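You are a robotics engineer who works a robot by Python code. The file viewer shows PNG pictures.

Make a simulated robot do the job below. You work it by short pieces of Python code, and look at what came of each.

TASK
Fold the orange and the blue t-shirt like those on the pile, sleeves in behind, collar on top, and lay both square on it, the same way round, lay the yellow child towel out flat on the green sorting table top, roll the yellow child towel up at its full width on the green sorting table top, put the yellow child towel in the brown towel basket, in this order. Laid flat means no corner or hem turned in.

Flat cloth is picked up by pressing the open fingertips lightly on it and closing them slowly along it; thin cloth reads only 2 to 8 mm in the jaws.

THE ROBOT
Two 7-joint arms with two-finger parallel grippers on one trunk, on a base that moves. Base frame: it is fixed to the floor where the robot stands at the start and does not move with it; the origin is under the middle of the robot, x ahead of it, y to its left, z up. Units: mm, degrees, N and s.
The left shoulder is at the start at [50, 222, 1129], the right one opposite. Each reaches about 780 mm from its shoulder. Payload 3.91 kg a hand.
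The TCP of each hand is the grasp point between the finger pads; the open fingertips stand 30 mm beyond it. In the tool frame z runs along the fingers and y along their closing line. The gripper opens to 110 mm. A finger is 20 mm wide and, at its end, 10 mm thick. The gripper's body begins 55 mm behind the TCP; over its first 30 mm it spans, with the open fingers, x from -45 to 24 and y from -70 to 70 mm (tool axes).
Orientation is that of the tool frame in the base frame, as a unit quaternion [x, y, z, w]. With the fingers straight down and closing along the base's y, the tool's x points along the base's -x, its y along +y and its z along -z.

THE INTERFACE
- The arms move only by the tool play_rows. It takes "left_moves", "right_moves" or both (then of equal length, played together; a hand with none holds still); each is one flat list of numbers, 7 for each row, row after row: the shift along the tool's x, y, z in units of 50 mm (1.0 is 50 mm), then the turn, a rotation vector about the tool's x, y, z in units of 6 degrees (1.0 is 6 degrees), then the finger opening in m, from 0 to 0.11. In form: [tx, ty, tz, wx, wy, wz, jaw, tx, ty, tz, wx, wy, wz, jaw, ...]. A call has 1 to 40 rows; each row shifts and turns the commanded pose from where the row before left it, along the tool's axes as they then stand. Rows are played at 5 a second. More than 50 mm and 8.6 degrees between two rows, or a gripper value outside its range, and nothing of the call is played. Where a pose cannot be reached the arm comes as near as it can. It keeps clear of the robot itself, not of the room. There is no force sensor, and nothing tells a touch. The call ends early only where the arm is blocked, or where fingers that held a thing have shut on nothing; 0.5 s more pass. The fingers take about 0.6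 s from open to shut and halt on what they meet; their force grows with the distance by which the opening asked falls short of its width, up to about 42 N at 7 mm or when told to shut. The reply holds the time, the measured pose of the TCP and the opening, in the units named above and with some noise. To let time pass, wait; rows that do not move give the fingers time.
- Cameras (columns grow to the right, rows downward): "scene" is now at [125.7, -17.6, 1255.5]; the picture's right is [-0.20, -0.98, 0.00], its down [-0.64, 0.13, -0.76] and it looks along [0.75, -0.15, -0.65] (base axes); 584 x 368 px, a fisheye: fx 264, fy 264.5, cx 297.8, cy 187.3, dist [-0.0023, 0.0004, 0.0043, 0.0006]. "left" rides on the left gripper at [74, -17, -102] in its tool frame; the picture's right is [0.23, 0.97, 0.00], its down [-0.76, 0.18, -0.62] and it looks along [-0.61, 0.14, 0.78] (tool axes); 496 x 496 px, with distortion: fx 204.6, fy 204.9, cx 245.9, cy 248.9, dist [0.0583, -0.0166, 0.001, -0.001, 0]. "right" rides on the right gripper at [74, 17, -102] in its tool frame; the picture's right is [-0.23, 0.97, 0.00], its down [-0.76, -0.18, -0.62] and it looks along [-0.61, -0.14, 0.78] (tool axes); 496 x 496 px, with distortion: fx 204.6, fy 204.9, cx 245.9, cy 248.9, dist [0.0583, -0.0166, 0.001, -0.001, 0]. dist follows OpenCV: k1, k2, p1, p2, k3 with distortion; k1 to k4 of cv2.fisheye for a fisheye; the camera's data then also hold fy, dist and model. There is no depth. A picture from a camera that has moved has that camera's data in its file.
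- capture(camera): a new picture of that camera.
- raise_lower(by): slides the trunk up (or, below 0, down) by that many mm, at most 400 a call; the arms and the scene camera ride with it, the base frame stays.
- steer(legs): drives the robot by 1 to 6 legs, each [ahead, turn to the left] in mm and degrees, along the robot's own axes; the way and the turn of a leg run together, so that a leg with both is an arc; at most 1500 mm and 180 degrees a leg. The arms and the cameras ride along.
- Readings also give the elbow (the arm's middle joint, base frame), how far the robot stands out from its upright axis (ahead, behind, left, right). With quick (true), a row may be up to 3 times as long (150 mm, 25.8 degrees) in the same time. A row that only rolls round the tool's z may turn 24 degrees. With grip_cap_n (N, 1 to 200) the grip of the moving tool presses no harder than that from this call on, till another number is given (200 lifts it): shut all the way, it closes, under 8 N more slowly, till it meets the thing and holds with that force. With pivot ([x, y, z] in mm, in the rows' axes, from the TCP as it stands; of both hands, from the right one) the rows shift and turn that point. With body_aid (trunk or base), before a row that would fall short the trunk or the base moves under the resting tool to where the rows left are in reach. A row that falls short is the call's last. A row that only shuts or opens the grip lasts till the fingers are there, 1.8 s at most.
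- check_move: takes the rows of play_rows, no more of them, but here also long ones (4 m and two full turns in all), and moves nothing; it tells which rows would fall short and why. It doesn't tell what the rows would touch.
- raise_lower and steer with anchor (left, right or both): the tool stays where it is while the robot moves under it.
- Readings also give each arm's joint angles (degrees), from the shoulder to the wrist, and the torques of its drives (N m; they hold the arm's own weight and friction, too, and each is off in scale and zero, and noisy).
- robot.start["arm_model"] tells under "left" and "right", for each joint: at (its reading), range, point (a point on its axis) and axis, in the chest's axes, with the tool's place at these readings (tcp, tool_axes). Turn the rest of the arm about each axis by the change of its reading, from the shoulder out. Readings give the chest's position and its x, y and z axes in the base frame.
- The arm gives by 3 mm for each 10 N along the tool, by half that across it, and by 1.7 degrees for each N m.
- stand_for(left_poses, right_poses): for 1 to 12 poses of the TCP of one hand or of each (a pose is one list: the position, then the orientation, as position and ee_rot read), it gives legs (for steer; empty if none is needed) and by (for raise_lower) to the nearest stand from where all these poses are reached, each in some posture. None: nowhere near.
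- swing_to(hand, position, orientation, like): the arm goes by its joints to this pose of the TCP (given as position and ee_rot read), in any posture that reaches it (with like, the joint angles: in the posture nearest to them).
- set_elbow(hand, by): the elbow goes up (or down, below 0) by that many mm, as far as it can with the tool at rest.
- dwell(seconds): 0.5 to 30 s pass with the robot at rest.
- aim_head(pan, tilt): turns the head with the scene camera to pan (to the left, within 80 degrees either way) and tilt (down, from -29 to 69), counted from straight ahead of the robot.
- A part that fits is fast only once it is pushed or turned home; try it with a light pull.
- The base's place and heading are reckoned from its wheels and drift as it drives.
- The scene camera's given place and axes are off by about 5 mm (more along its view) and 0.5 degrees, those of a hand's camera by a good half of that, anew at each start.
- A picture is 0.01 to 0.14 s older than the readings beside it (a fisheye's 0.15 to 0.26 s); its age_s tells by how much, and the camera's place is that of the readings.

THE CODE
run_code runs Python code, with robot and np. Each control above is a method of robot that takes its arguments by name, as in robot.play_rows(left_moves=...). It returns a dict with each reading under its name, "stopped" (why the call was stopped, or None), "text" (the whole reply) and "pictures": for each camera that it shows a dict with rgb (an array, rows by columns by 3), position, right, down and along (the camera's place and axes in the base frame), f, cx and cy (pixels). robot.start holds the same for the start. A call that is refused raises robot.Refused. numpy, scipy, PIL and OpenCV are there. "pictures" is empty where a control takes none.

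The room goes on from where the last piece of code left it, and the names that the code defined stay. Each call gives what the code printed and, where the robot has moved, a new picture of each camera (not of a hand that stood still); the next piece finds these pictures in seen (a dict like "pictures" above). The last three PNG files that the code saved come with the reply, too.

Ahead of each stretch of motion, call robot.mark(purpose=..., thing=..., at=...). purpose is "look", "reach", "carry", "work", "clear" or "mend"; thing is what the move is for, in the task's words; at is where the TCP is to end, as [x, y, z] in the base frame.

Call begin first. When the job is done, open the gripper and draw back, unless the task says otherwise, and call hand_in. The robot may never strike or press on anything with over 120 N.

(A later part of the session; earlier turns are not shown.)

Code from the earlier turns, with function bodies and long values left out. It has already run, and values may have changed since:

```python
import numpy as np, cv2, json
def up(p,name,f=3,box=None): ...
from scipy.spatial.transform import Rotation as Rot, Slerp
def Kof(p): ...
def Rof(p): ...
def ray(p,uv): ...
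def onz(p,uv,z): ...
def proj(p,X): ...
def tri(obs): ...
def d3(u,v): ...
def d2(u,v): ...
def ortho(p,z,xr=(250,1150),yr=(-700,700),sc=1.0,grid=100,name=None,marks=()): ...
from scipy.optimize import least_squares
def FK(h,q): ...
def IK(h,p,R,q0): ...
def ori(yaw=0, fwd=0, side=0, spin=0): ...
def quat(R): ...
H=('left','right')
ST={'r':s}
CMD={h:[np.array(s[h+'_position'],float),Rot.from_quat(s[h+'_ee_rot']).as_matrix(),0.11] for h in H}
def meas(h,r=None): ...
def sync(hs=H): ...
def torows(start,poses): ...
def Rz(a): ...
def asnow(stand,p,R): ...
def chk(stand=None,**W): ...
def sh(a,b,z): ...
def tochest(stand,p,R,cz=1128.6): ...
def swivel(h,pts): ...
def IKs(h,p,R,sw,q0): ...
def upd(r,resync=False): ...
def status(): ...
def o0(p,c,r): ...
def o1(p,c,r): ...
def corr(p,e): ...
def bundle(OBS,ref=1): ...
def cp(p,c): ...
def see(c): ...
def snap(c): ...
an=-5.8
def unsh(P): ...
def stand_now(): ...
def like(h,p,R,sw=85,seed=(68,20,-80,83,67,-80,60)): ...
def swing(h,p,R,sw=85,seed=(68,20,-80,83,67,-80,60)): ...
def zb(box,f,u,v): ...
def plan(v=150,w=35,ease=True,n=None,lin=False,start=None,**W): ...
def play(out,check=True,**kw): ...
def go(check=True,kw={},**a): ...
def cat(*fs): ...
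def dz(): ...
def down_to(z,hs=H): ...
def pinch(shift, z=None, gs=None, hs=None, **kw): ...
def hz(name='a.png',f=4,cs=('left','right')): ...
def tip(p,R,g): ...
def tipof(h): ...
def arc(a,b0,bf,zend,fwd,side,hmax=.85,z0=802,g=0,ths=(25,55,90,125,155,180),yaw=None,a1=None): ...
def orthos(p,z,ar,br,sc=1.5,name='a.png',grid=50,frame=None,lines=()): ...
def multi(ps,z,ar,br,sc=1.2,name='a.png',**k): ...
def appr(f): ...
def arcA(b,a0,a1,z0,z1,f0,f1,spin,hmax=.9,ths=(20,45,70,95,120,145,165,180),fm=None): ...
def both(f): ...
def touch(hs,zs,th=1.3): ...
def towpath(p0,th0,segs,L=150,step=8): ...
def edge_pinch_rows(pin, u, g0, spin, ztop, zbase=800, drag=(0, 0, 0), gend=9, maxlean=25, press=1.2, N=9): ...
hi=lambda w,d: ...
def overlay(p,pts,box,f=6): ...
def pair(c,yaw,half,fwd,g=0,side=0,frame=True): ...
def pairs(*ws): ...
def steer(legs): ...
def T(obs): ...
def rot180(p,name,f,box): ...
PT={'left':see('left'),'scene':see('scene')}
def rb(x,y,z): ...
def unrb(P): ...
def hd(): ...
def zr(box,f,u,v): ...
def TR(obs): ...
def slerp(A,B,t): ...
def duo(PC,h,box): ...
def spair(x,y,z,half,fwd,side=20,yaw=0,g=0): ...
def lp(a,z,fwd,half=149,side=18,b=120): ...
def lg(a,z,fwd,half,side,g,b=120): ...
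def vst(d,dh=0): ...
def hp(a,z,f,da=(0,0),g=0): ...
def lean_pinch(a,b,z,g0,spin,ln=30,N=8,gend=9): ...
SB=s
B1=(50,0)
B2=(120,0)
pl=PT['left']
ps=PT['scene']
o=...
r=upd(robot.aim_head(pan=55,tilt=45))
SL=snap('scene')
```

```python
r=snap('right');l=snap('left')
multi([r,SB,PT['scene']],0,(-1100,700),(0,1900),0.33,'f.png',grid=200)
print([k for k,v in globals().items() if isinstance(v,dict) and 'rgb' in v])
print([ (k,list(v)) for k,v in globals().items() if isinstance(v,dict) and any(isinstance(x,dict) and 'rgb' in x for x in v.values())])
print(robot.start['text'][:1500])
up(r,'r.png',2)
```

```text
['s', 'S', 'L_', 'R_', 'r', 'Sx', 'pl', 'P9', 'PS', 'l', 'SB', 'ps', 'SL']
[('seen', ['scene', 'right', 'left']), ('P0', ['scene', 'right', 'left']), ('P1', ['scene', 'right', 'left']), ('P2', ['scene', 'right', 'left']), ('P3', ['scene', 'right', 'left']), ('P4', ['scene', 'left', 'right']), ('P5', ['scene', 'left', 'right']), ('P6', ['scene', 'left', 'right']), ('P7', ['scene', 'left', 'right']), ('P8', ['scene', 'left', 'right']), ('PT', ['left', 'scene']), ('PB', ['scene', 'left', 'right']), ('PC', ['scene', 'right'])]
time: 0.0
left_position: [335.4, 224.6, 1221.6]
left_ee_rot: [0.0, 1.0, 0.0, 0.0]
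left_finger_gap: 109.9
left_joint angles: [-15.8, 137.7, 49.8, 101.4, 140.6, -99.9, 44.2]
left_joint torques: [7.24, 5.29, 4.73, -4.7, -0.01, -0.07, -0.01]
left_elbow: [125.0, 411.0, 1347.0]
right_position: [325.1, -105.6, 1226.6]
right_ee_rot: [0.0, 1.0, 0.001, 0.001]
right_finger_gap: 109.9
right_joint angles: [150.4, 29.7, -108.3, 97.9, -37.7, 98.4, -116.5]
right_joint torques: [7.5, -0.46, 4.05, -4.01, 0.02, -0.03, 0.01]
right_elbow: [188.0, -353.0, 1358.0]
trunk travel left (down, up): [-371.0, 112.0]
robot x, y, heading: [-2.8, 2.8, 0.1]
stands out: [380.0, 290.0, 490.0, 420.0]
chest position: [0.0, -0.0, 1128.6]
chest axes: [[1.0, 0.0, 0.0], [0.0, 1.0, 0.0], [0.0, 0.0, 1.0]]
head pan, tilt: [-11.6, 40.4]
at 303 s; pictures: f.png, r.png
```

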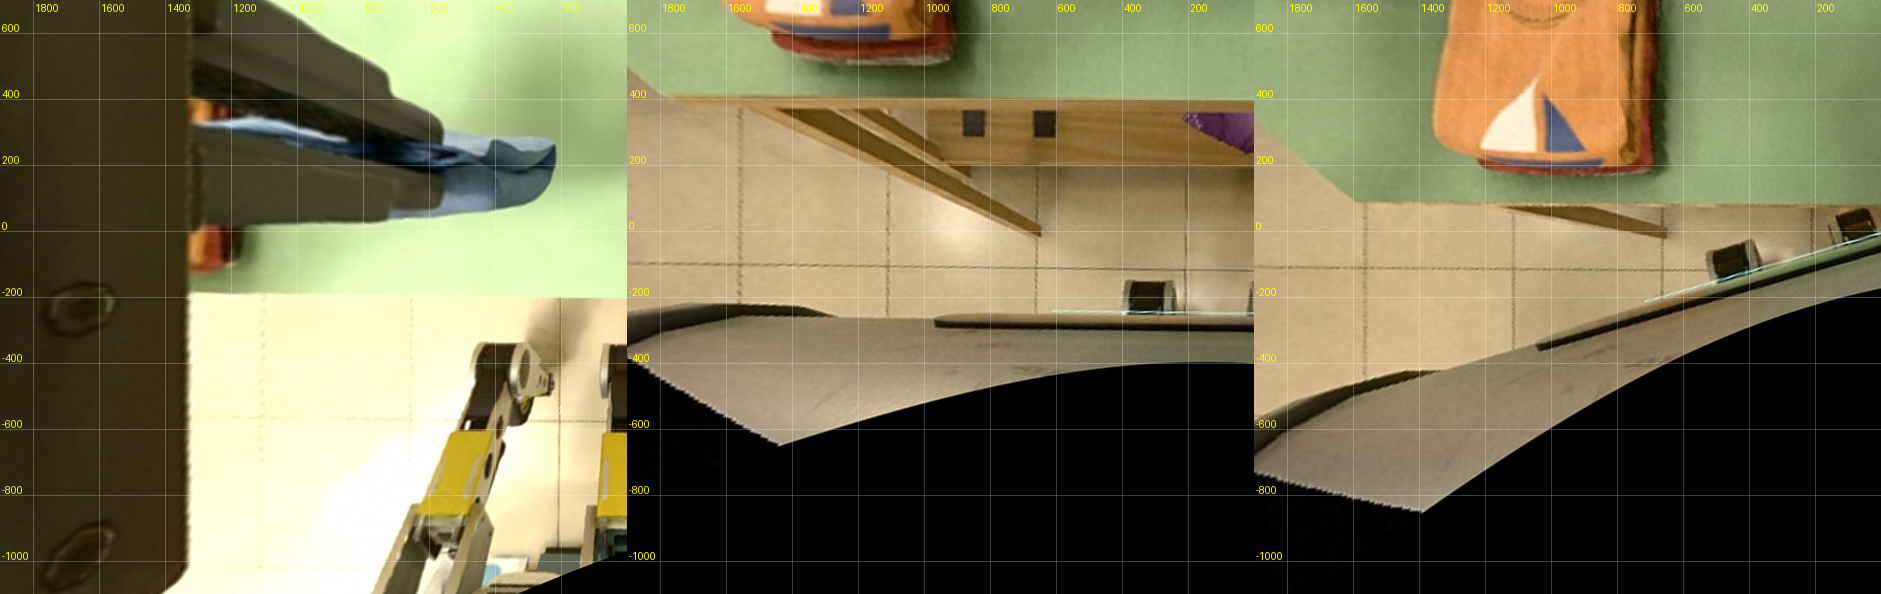

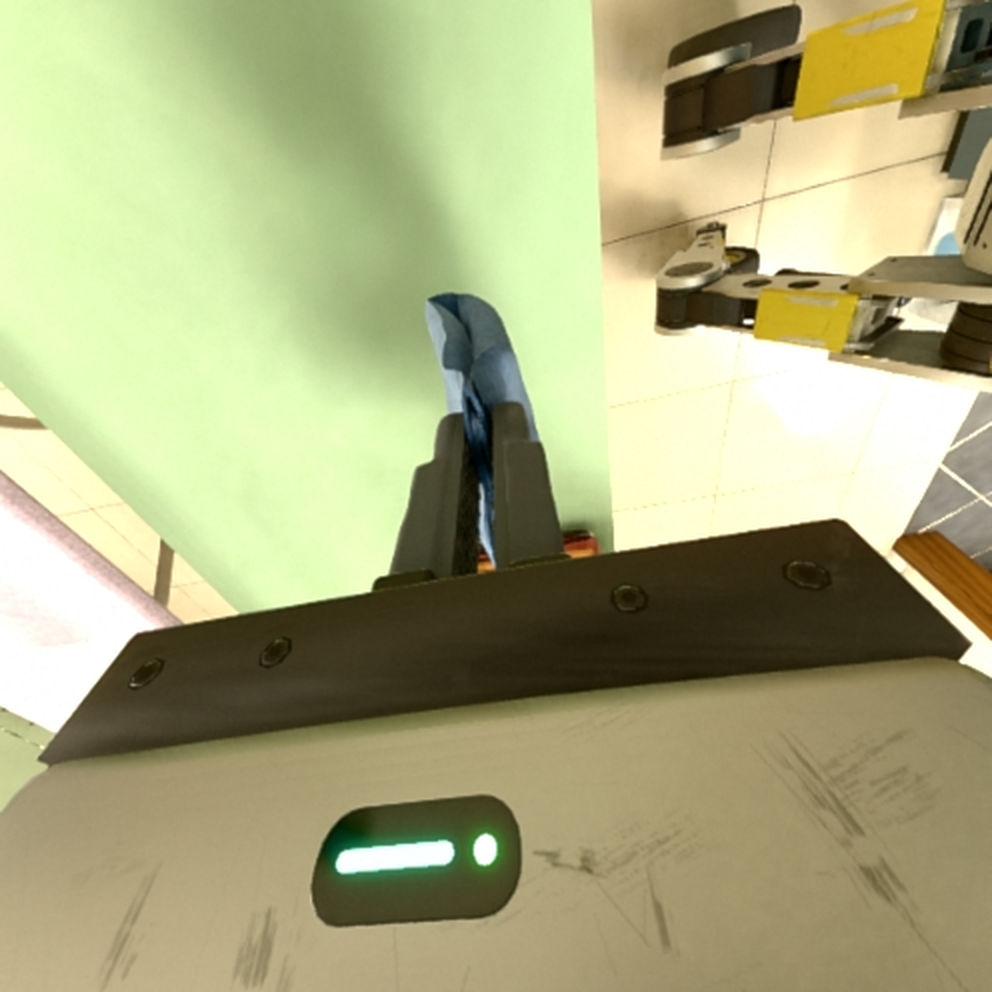

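```python
up(l,'l.png',4,(0,0,220,220));up(r,'r.png',4,(276,0,496,220))
am=robot.start['arm_model']
for h in H: print(h,[j['range'] for j in am[h]['joints']] if 'joints' in am[h] else am[h])
```

```text
left {'at': [-15.76, 137.66, 49.78, 101.4, 140.55, -99.91, 44.22], 'range': [[-66.0, 170.0], [-23.0, 147.0], [-147.0, 147.0], [2.0, 144.0], [-164.0, 164.0], [-115.0, 115.0], [-172.0, 172.0]], 'point': [[50.0, 157.8, 0.0], [50.0, 222.2, 0.0], [67.9, 282.4, 63.5], [125.0, 411.4, 218.1], [197.0, 359.1, 249.2], [335.4, 224.7, 283.0], [335.4, 224.7, 228.0]], 'axis': [[0.0, -1.0, 0.0], [0.9624, 0.0, -0.2716], [-0.2008, -0.6735, -0.7114], [0.6168, 0.4773, -0.626], [-0.7064, 0.6864, -0.1727], [-0.6969, -0.7172, 0.0002], [-0.0003, 0.0005, 1.0]], 'slides': [False, False, False, False, False, False, False], 'tcp': [335.4, 224.6, 93.0], 'tool_axes': [[-1.0, -0.0008, -0.0003], [-0.0008, 1.0, -0.0005], [0.0003, -0.0005, -1.0]]}
right {'at': [150.38, 29.74, -108.25, 97.93, -37.73, 98.36, -116.47], 'range': [[-66.0, 170.0], [-23.0, 147.0], [-147.0, 147.0], [2.0, 144.0], [-164.0, 164.0], [-115.0, 115.0], [-172.0, 172.0]], 'point': [[50.0, -157.8, 0.0], [50.0, -222.2, 0.0], [88.3, -266.5, 67.4], [187.8, -353.4, 229.7], [238.4, -279.3, 259.0], [324.8, -106.0, 288.0], [324.9, -105.9, 233.0]], 'axis': [[0.0, -1.0, 0.0], [0.8693, 0.0, -0.4943], [0.4292, -0.496, 0.7548], [-0.7488, 0.272, 0.6045], [0.4411, 0.8852, 0.1481], [-0.895, 0.4461, -0.0009], [0.002, 0.002, -1.0]], 'slides': [False, False, False, False, False, False, False], 'tcp': [325.1, -105.6, 98.0], 'tool_axes': [[-1.0, 0.0004, -0.002], [0.0004, 1.0, 0.002], [0.002, 0.002, -1.0]]}
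at 303 s; pictures: l.png, r.png
```

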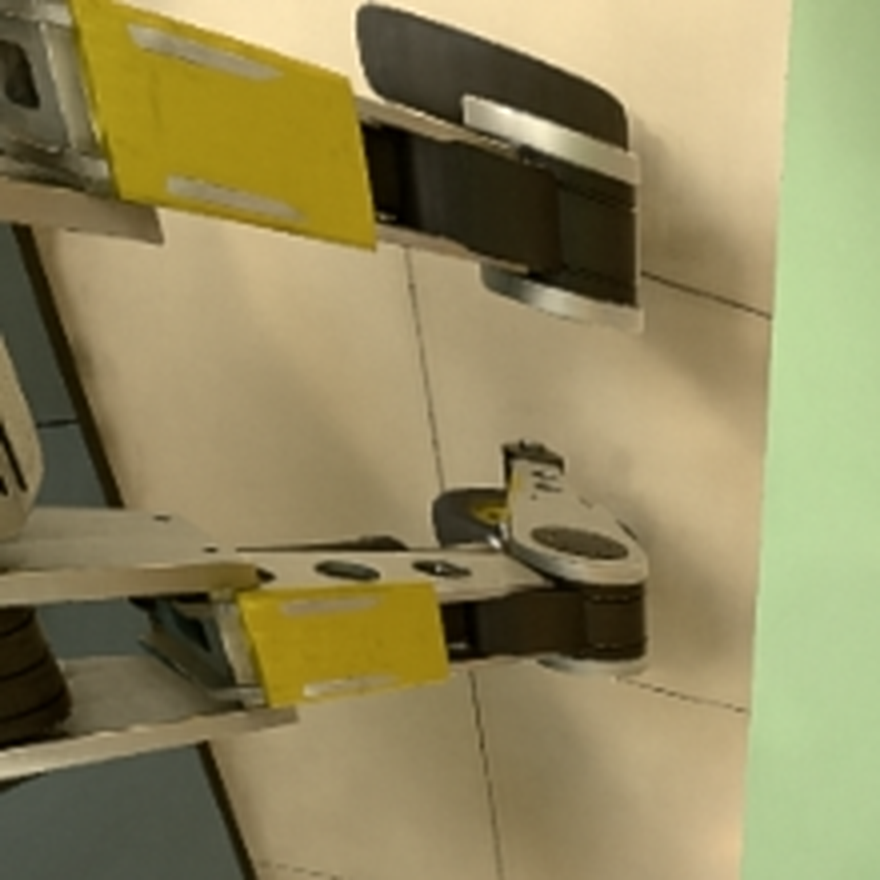

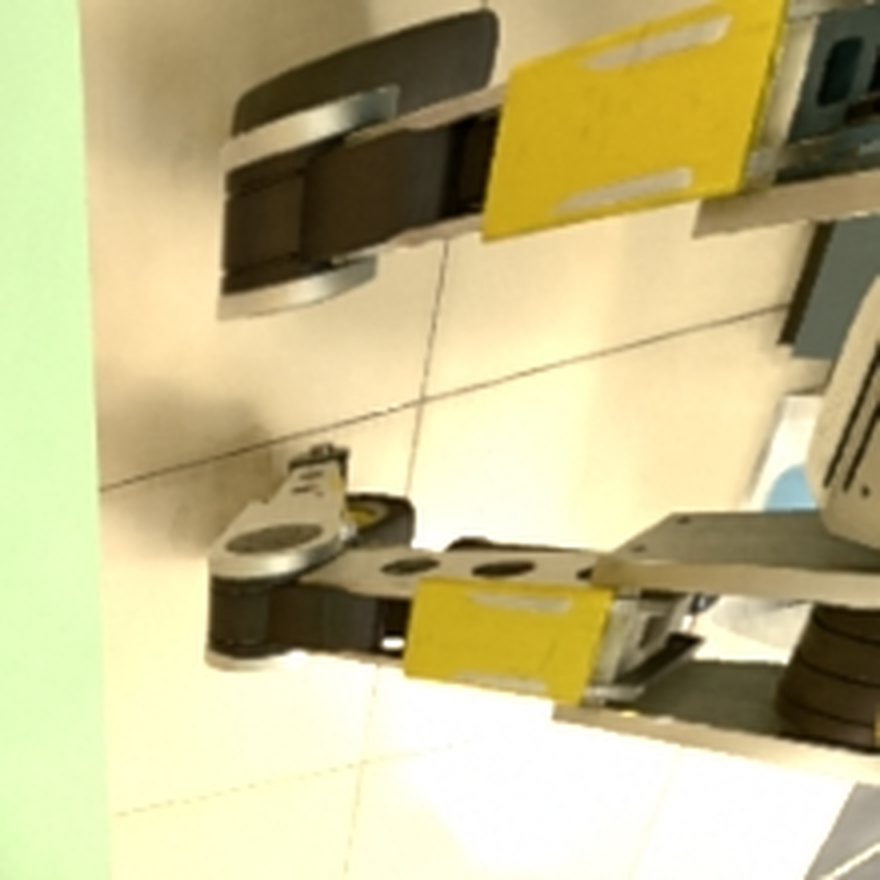

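```python
BL=(0,0);BRr=(276,0)
print('left knee inner',T([(l,zb(BL,4,642,328)),(r,zb(BRr,4,210,565))]))
print('left knee outer',T([(l,zb(BL,4,640,158)),(r,zb(BRr,4,207,657))]))
print('right knee inner',T([(l,zb(BL,4,649,570)),(r,zb(BRr,4,219,312))]))
print('right knee outer',T([(l,zb(BL,4,648,668)),(r,zb(BRr,4,224,147))]))
print('leg foot',unsh(onz(SL,zb((0,0),2,566,567),0)),unsh(onz(SL,zb((0,0),2,584,565),0)),unsh(onz(SL,zb((0,0),2,574,570),0)))
def standT(a,b,hdg):
    p=sh(a,b,0);return (p[0],p[1],an+hdg)
print(ST['r']['robot x, y, heading'],unsh(ST['r']['chest position']))
def side_ori(h,slant,down=0,roll=0):
    # fingers point ahead, turned inward by slant, camera up; roll about b turns 'up' toward +a
    s=-1 if h=='left' else 1
    return Rz(an)@Rot.from_euler('y',roll,degrees=True).as_matrix()@ori(s*slant,90-down,0,180)
st=standT(-255,640,0)
A=[pair((-20,471,1090),1,64,0),pair((60,471,980),1,64,-10),pair((175,471,868),1,64,-25),pair((215,471,872),1,64,-25),pair((215,471,980),1,64,-10)]
print(chk(st,**pairs(*A)))
```

```text
left knee inner (array([-194.2,  199.3,  452.4]), [3.1, 3.1])
left knee outer (array([-203.5,  285.9,  418.4]), [3.9, 3.9])
right knee inner (array([-198.2,   39.1,  441.7]), [3.7, 3.7])
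right knee outer (array([-200.1,  -43.4,  441.2]), [2.4, 2.4])
leg foot [-29.2 669.5   0. ] [ 11.3 648.    0. ] [-17.4 651.    0. ]
[16.5, -115.4, -6.3] [-386.3  126.1 1127.5]
left hand would fall short: row 4, 5 (row 4: joint 2 at its end (1 is at the shoulder); short by 32.0 mm and 0.0 degrees; no clear posture reaches the last pose from here; it does with the base 200.0 mm ahead and 0.0 to the left; with body_aid the robot looks for a place from which the rows are in reach)
at 303 s; pictures: scene
```

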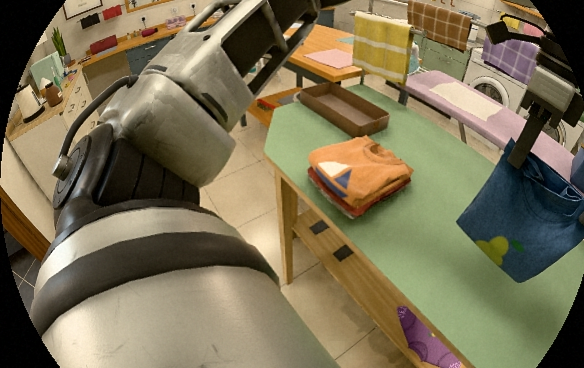

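```python
def simlegs(st,legs):
    a,b,h=st
    for d,t in legs:
        if abs(t)<1e-6: a+=d*np.cos(np.radians(h));b+=d*np.sin(np.radians(h))
        else:
            R=d/np.radians(t);a+=R*(np.sin(np.radians(h+t))-np.sin(np.radians(h)));b-=R*(np.cos(np.radians(h+t))-np.cos(np.radians(h)))
        h+=t
    return np.array([a,b,h])
def nowT():
    c=unsh(ST['r']['chest position']);return np.array([c[0],c[1],ST['r']['robot x, y, heading'][2]-an])
st0=nowT();print(st0)
goal=np.array([-228,432,0.])
f=lambda x:simlegs(st0,[(0,x[0]),(x[1],0),(125,goal[2]-st0[2]-x[0])])[:2]-goal[:2]
x=least_squares(f,[75,250]).x;legs=[[0,round(x[0],1)],[round(x[1]),0],[125,round(goal[2]-st0[2]-x[0],1)]];print(legs,simlegs(st0,legs))
print(chk(standT(*goal),**pairs(*A)))
robot.mark(purpose="carry",thing="blue t-shirt",at=list(sh(40,345,1100)))
go(v=150,**pairs(spair(270,-85,1100,64,0,side=0)))
upd(robot.aim_head(pan=5,tilt=56))
steer([[float(a),float(b)] for a,b in legs]);print(nowT());dz()
s=snap('scene');up(s,'s.png',2)
multi([s],800,(-100,620),(100,950),1.2,'o.png')
```

```text
[-386.3  126.1   -0.5]
[[0, np.float64(74.9)], [244, 0], [125, np.float64(-74.4)]] [-228.   431.5    0. ]
every row is in reach
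['robot x, y, heading: [194.1, 179.1, -5.5]']
[-235.4  437.8    0.3]
left cmd [ 463.3  134.4 1129.5] err [0. 0. 0.] gap 6.5 tq [9.53, 2.95, 6.32, -3.61, -0.01, -0.1, -0.13]
right cmd [ 452.3    7.6 1129.5] err [0. 0. 0.] gap 7.2 tq [7.83, -2.05, 4.75, -3.35, 0.0, -0.11, 0.04]
at 316 s; pictures: scene, right, left, s.png, o.png
```

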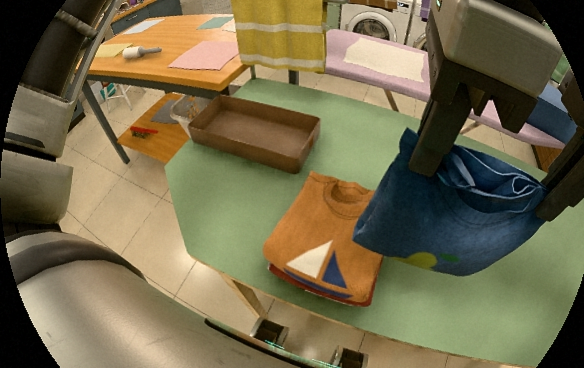

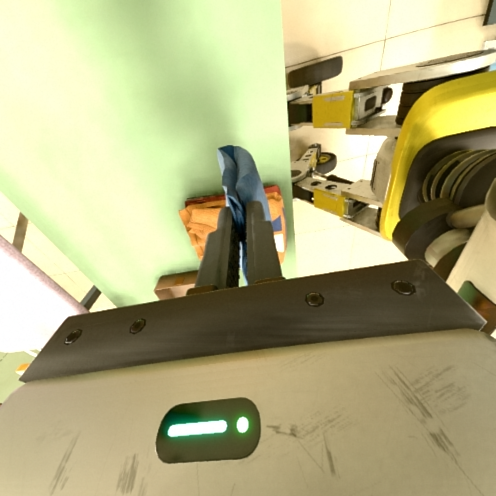

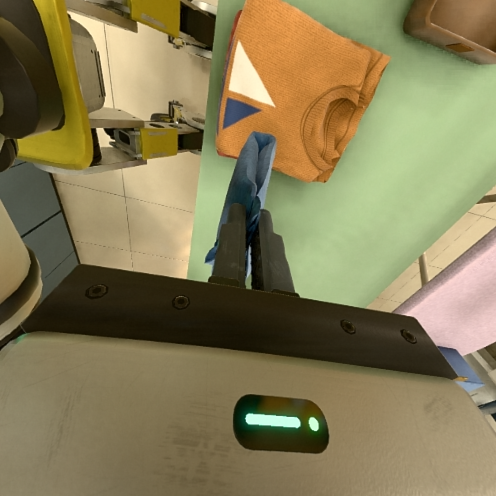

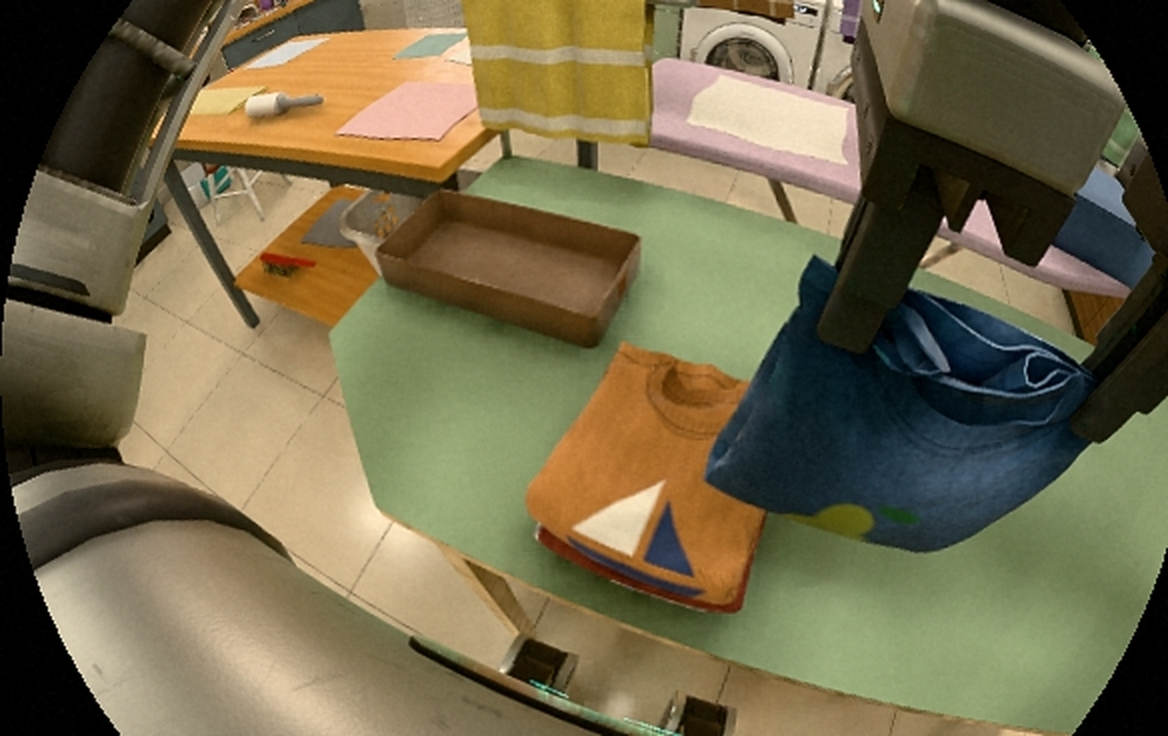

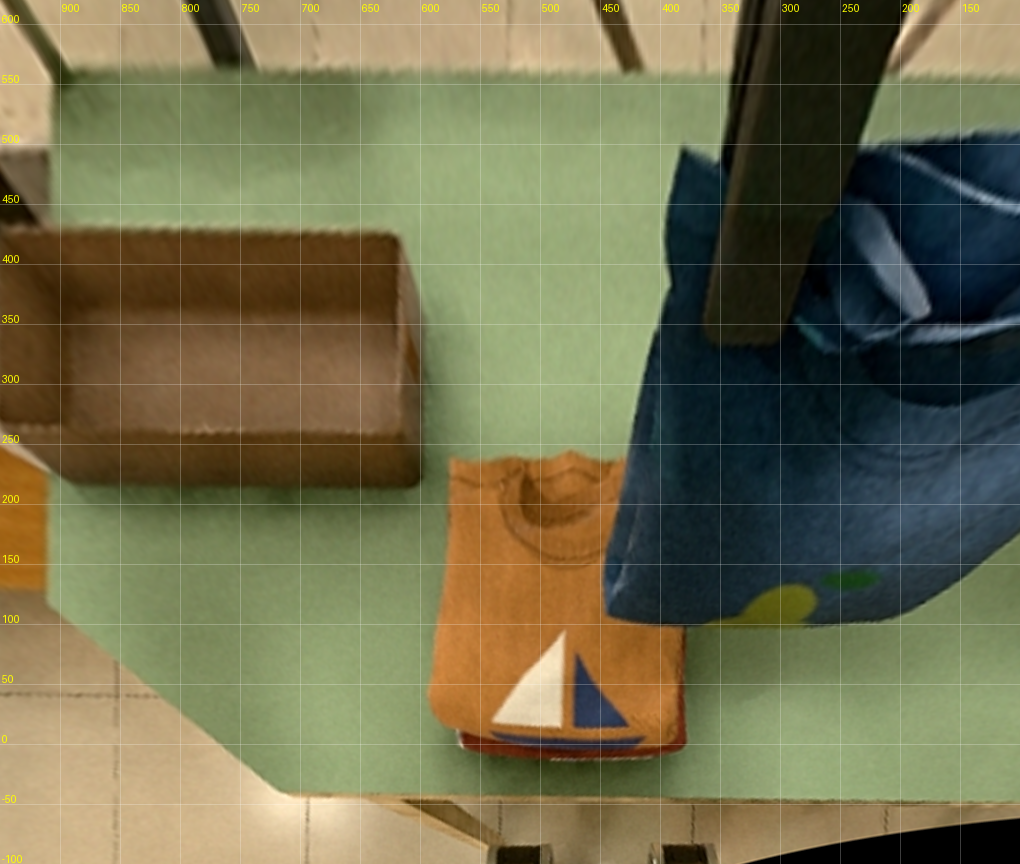

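```python
status()
l=snap('left');r=snap('right');s=snap('scene');SP=s
multi([s,l],865,(-70,250),(330,620),2.5,'o.png',grid=25)
multi([s,l],830,(-70,250),(330,620),2.5,'o2.png',grid=25)
up(l,'l.png',4,(180,0,420,240))
```

```text
left [463.3, 134.4, 1129.5] cmd [ 463.3  134.4 1129.5] gap 6.5 q [121.7, 11.9, -80.9, 107.1, 124.3, -94.8, 9.2] elb [518.0, 415.0, 1285.0] tq [9.53, 2.95, 6.32, -3.61, -0.01, -0.1, -0.13]
right [452.3, 7.6, 1129.5] cmd [ 452.3    7.6 1129.5] gap 7.2 q [118.5, 45.9, -76.2, 125.9, 127.2, -104.3, -3.0] elb [398.0, -263.0, 1237.0] tq [7.83, -2.05, 4.75, -3.35, 0.0, -0.11, 0.04]
t 315.6 base [194.1, 179.1, -5.5] chest [195.7, 179.3, 1127.7] head [21.6, 52.4]
at 316 s; pictures: o.png, o2.png, l.png
```

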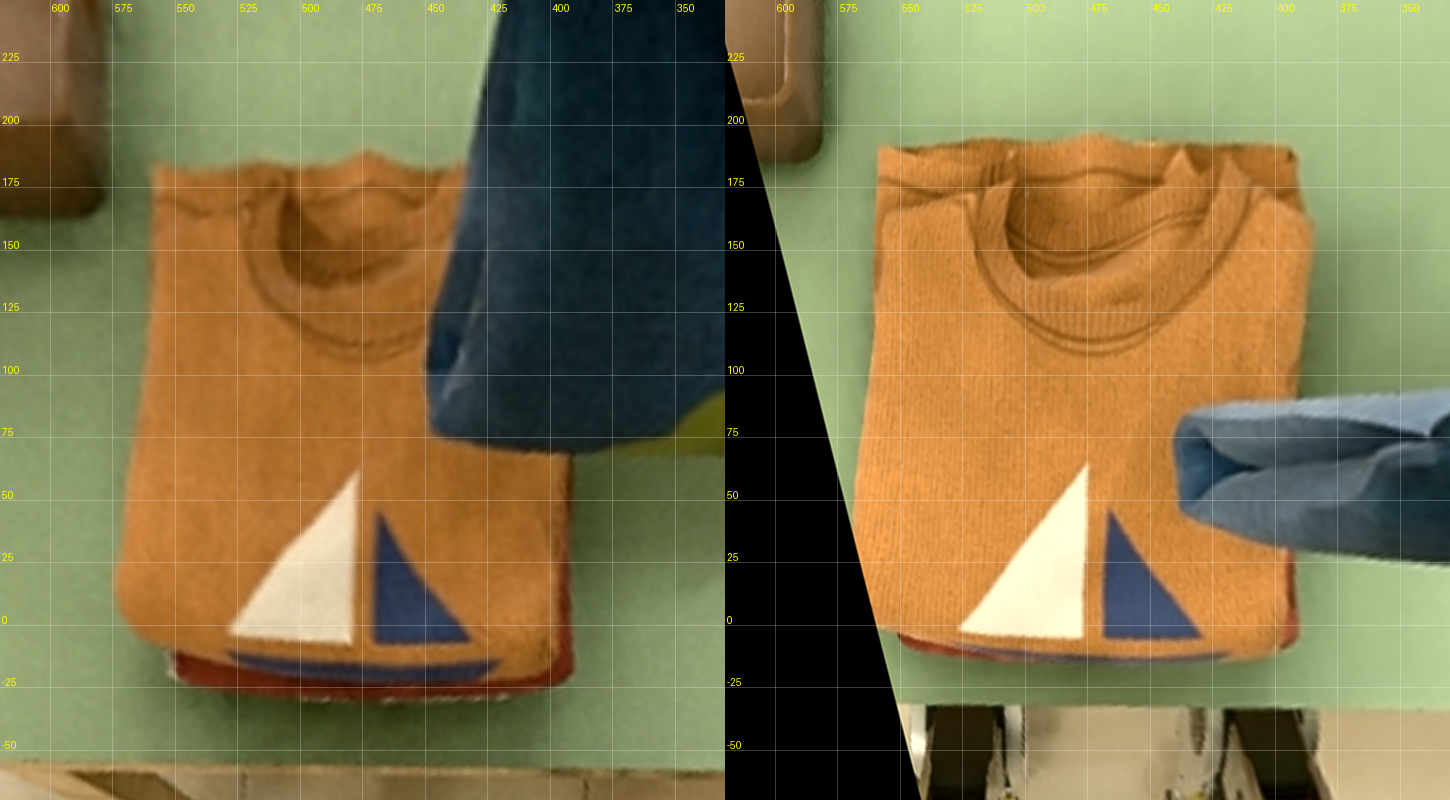

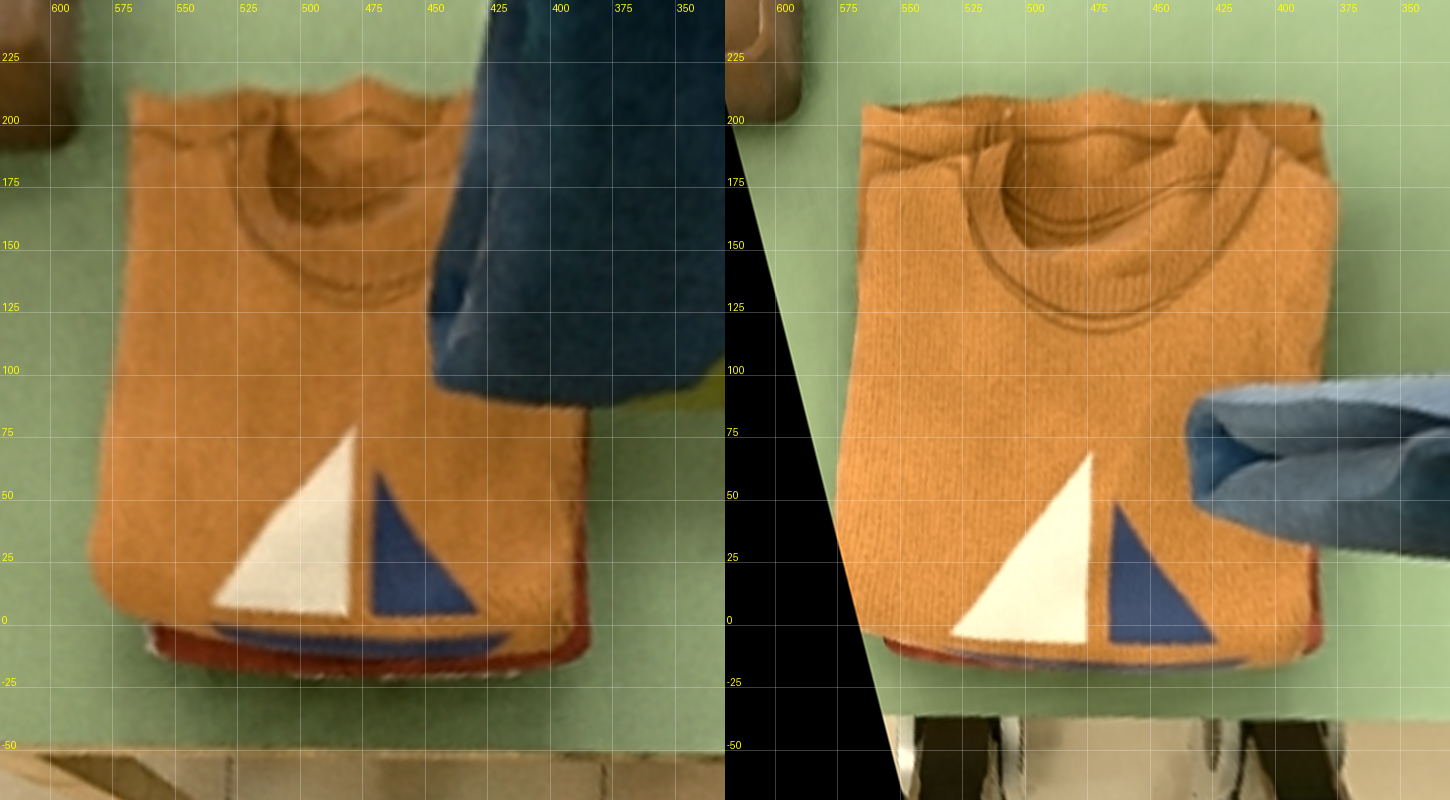

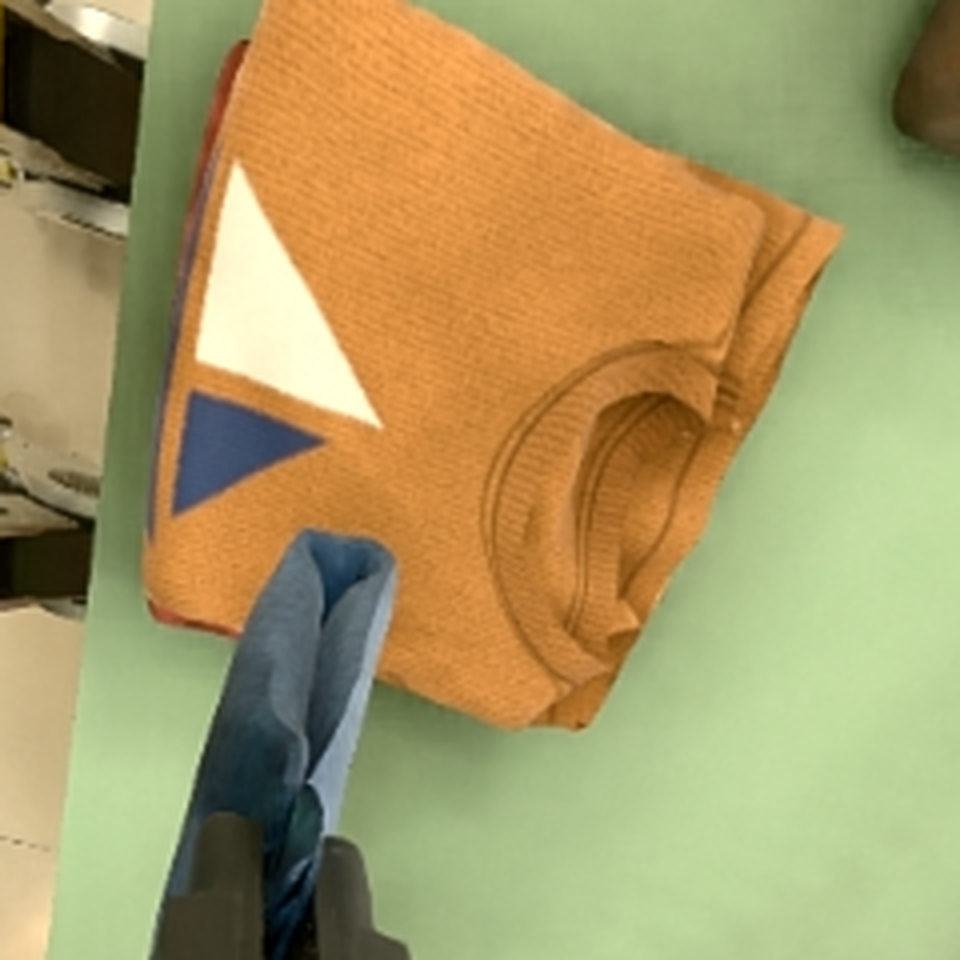

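```python
YW=2.3
bb=lambda a:472-(170-a)*np.tan(np.radians(YW))
ws=[pair((10,425,1095),1.5,64,0),pair((-6,bb(-6),1072),YW,64,0),pair((2,bb(2),1045),YW,64,-4),pair((45,bb(45),1025),YW,64,-14),pair((95,bb(95),988),YW,64,-24),pair((135,bb(135),942),YW,64,-32),pair((158,bb(158),900),YW,64,-37),pair((167,bb(167),874),YW,64,-38)]
robot.mark(purpose="carry",thing="blue t-shirt",at=list(sh(167,472,874)))
go(v=90,w=25,**pairs(*ws));dz()
l=snap('left');r=snap('right');s=snap('scene')
multi([s,l,r],885,(-70,250),(330,620),2,'o.png',grid=25)
up(s,'s.png',2)
```

```text
Traceback (most recent call last):
  File "code107", line 5, in <module>
    go(v=90,w=25,**pairs(*ws));dz()
    ~~^^^^^^^^^^^^^^^^^^^^^^^^
  File "code14", line 40, in go
    def go(check=True,kw={},**a): return play(plan(**a),check,**kw)
                                         ~~~~^^^^^^^^^^^^^^^^^^^^^^
  File "code14", line 34, in play
    if 'every row is in reach' not in t: raise RuntimeError('NOT PLAYED: '+t)
                                         ^^^^^^^^^^^^^^^^^^^^^^^^^^^^^^^^^^^^
RuntimeError: NOT PLAYED: left hand would fall short: row 3, 4, 5, 6, 7 (row 3: the arm would meet the robot's body; short by 17.0 mm and 0.0 degrees; another posture of the arm reaches the last pose; with body_aid the robot looks for a place from which the rows are in reach)
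right hand would fall short: row 6, 12 (row 6: the arm would meet the other arm; short by 9.0 mm and 0.0 degrees; another posture of the arm reaches the last pose; with body_aid the robot looks for a place from which the rows are in reach)
at 316 s; pictures: scene
```

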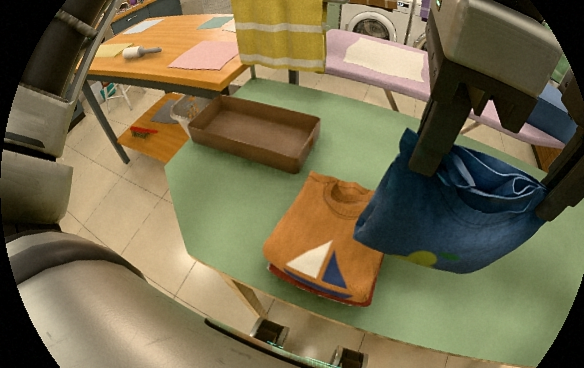

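```python
def tryrows(out):
    return robot.check_move(**{h+'_moves':torows(CMD[h],out[h][:40]) for h in out})['text']
for f0,a0 in [(-12,2),(-18,5),(-24,10)]:
    ws=[pair((25,410,1092),1.5,64,f0*.7),pair((a0,bb(a0),1068),YW,64,f0),pair((a0+6,bb(a0+6),1043),YW,64,f0-2),pair((50,bb(50),1022),YW,64,min(f0-4,-18)),pair((95,bb(95),988),YW,64,-29),pair((135,bb(135),942),YW,64,-34),pair((158,bb(158),900),YW,64,-37),pair((167,bb(167),874),YW,64,-38)]
    o=plan(v=90,w=25,**pairs(*ws));print(f0,len(o['left']),tryrows(o))
```

```text
-12 24 every row is in reach
-18 23 every row is in reach
-24 23 every row is in reach
at 316 s; pictures: scene
```

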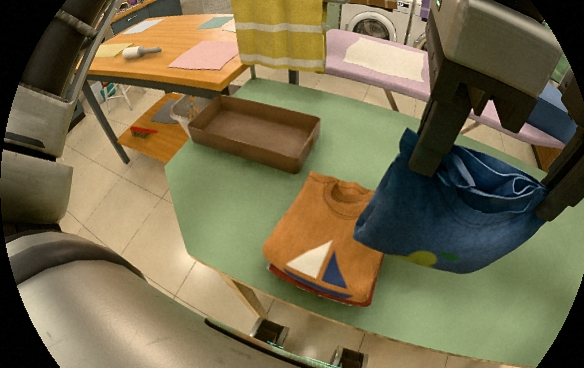

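```python
f0,a0=-15,4
ws=[pair((25,410,1092),1.5,64,f0*.7),pair((a0,bb(a0),1068),YW,64,f0),pair((a0+6,bb(a0+6),1043),YW,64,f0-2),pair((50,bb(50),1022),YW,64,-21),pair((95,bb(95),988),YW,64,-29),pair((135,bb(135),942),YW,64,-34),pair((158,bb(158),900),YW,64,-37),pair((167,bb(167),874),YW,64,-38)]
robot.mark(purpose="carry",thing="blue t-shirt",at=list(sh(167,472,874)))
go(v=80,w=25,**pairs(*ws));dz()
l=snap('left');r=snap('right');s=snap('scene')
multi([s,l,r],885,(-70,250),(330,620),2,'o.png',grid=25)
up(s,'s.png',2)
```

```text
left cmd [621.9 235.3 897.6] err [ 0.2 -0.   0.6] gap 6.5 tq [13.94, 0.77, 6.05, 0.46, 0.13, -0.39, 0.07]
right cmd [614.1 107.6 897.6] err [-0.8  0.3  0.2] gap 7.7 tq [13.44, 0.08, 4.77, 0.23, 0.26, -0.29, -0.02]
at 322 s; pictures: scene, right, left, o.png, s.png
```

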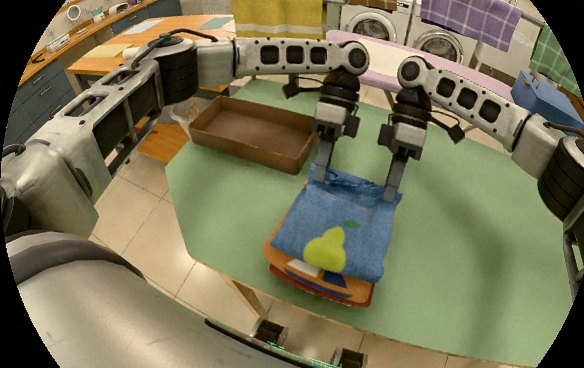

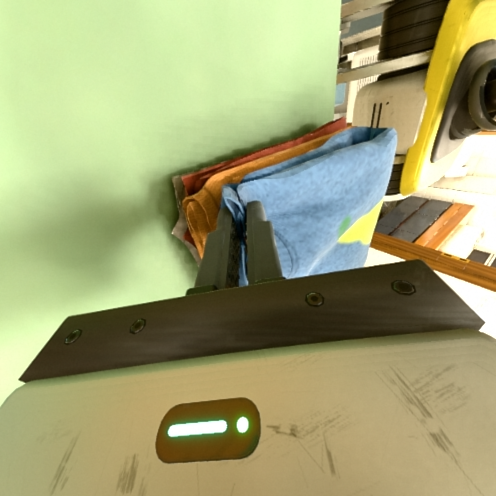

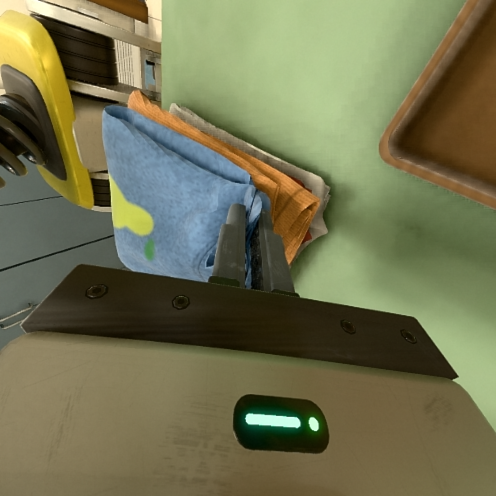

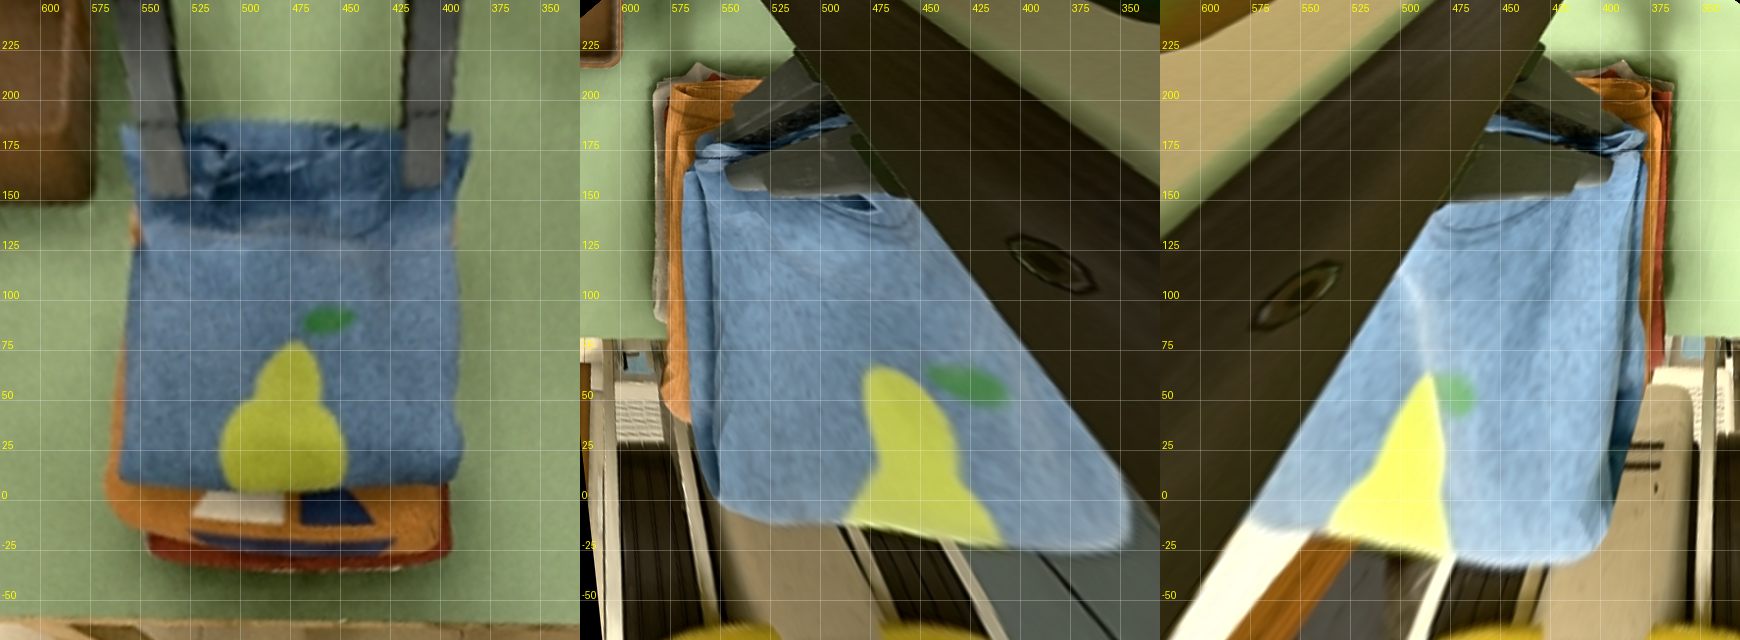

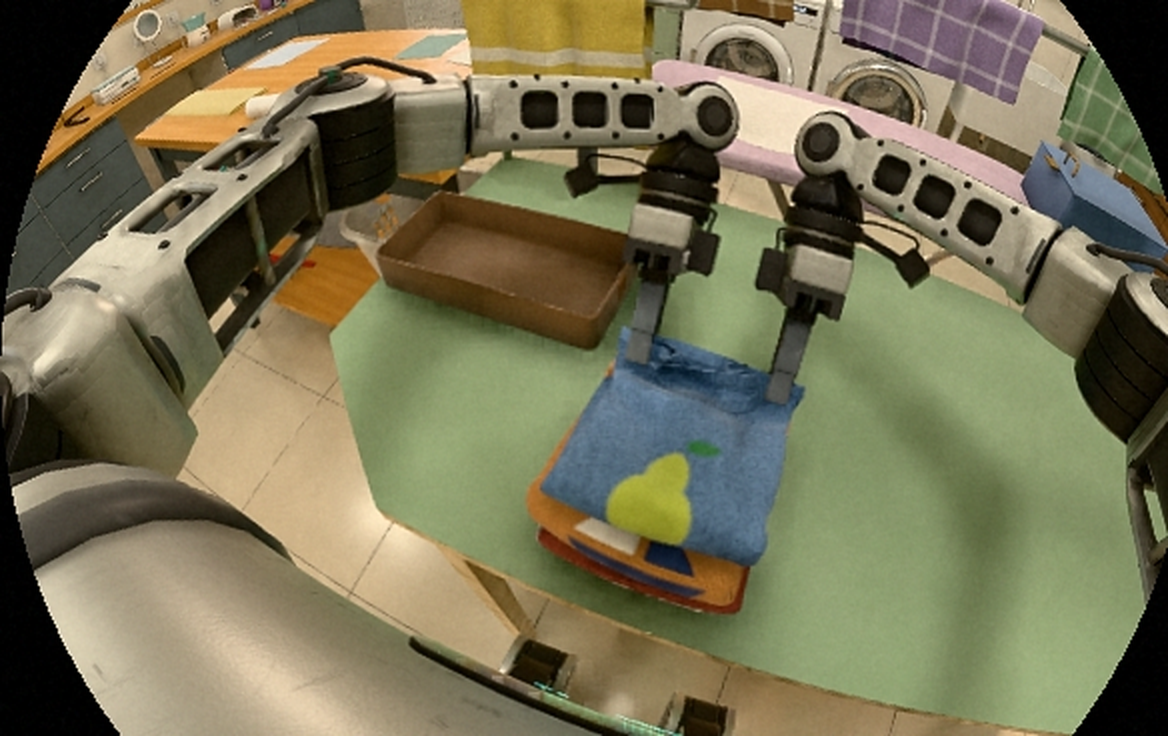

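```python
def trail(a,z,g,lean):
    L=np.radians(-lean);ac=a+g/2*np.cos(L);return pair((ac,bb(ac),z-g/2*np.sin(L)),YW,64,lean,g/1000)
ws=[trail(162,880,18,-35),trail(162,881,32,-27),trail(167,879,42,-18),trail(186,876,44,-15),trail(208,876,44,-15),trail(216,900,44,-14)]
robot.mark(purpose="clear",thing="blue t-shirt",at=list(sh(190,472,1010)))
o=cat(dict(v=45,w=20,**pairs(*ws)),dict(v=180,w=40,**pairs(pair((228,474,960),YW,75,-5,.044),pair((190,474,1010),0,150,10,.044))))
play(o);dz()
l=snap('left');r=snap('right');s=snap('scene')
multi([s,l,r],880,(-70,250),(330,620),2,'o.png',grid=25)
up(s,'s.png',5,(230,130,430,330))
```

```text
left cmd [ 632.6  322.1 1039.5] err [-0.9 -0.7  0.4] gap 42.2 tq [11.06, -0.67, 7.21, -1.52, -0.15, 0.01, 0.02]
right cmd [ 602.3   23.7 1039.5] err [-0.9  0.1 -0.5] gap 42.7 tq [10.76, -1.28, 6.34, -2.09, -0.09, -0.04, -0.04]
at 327 s; pictures: scene, right, left, o.png, s.png
```

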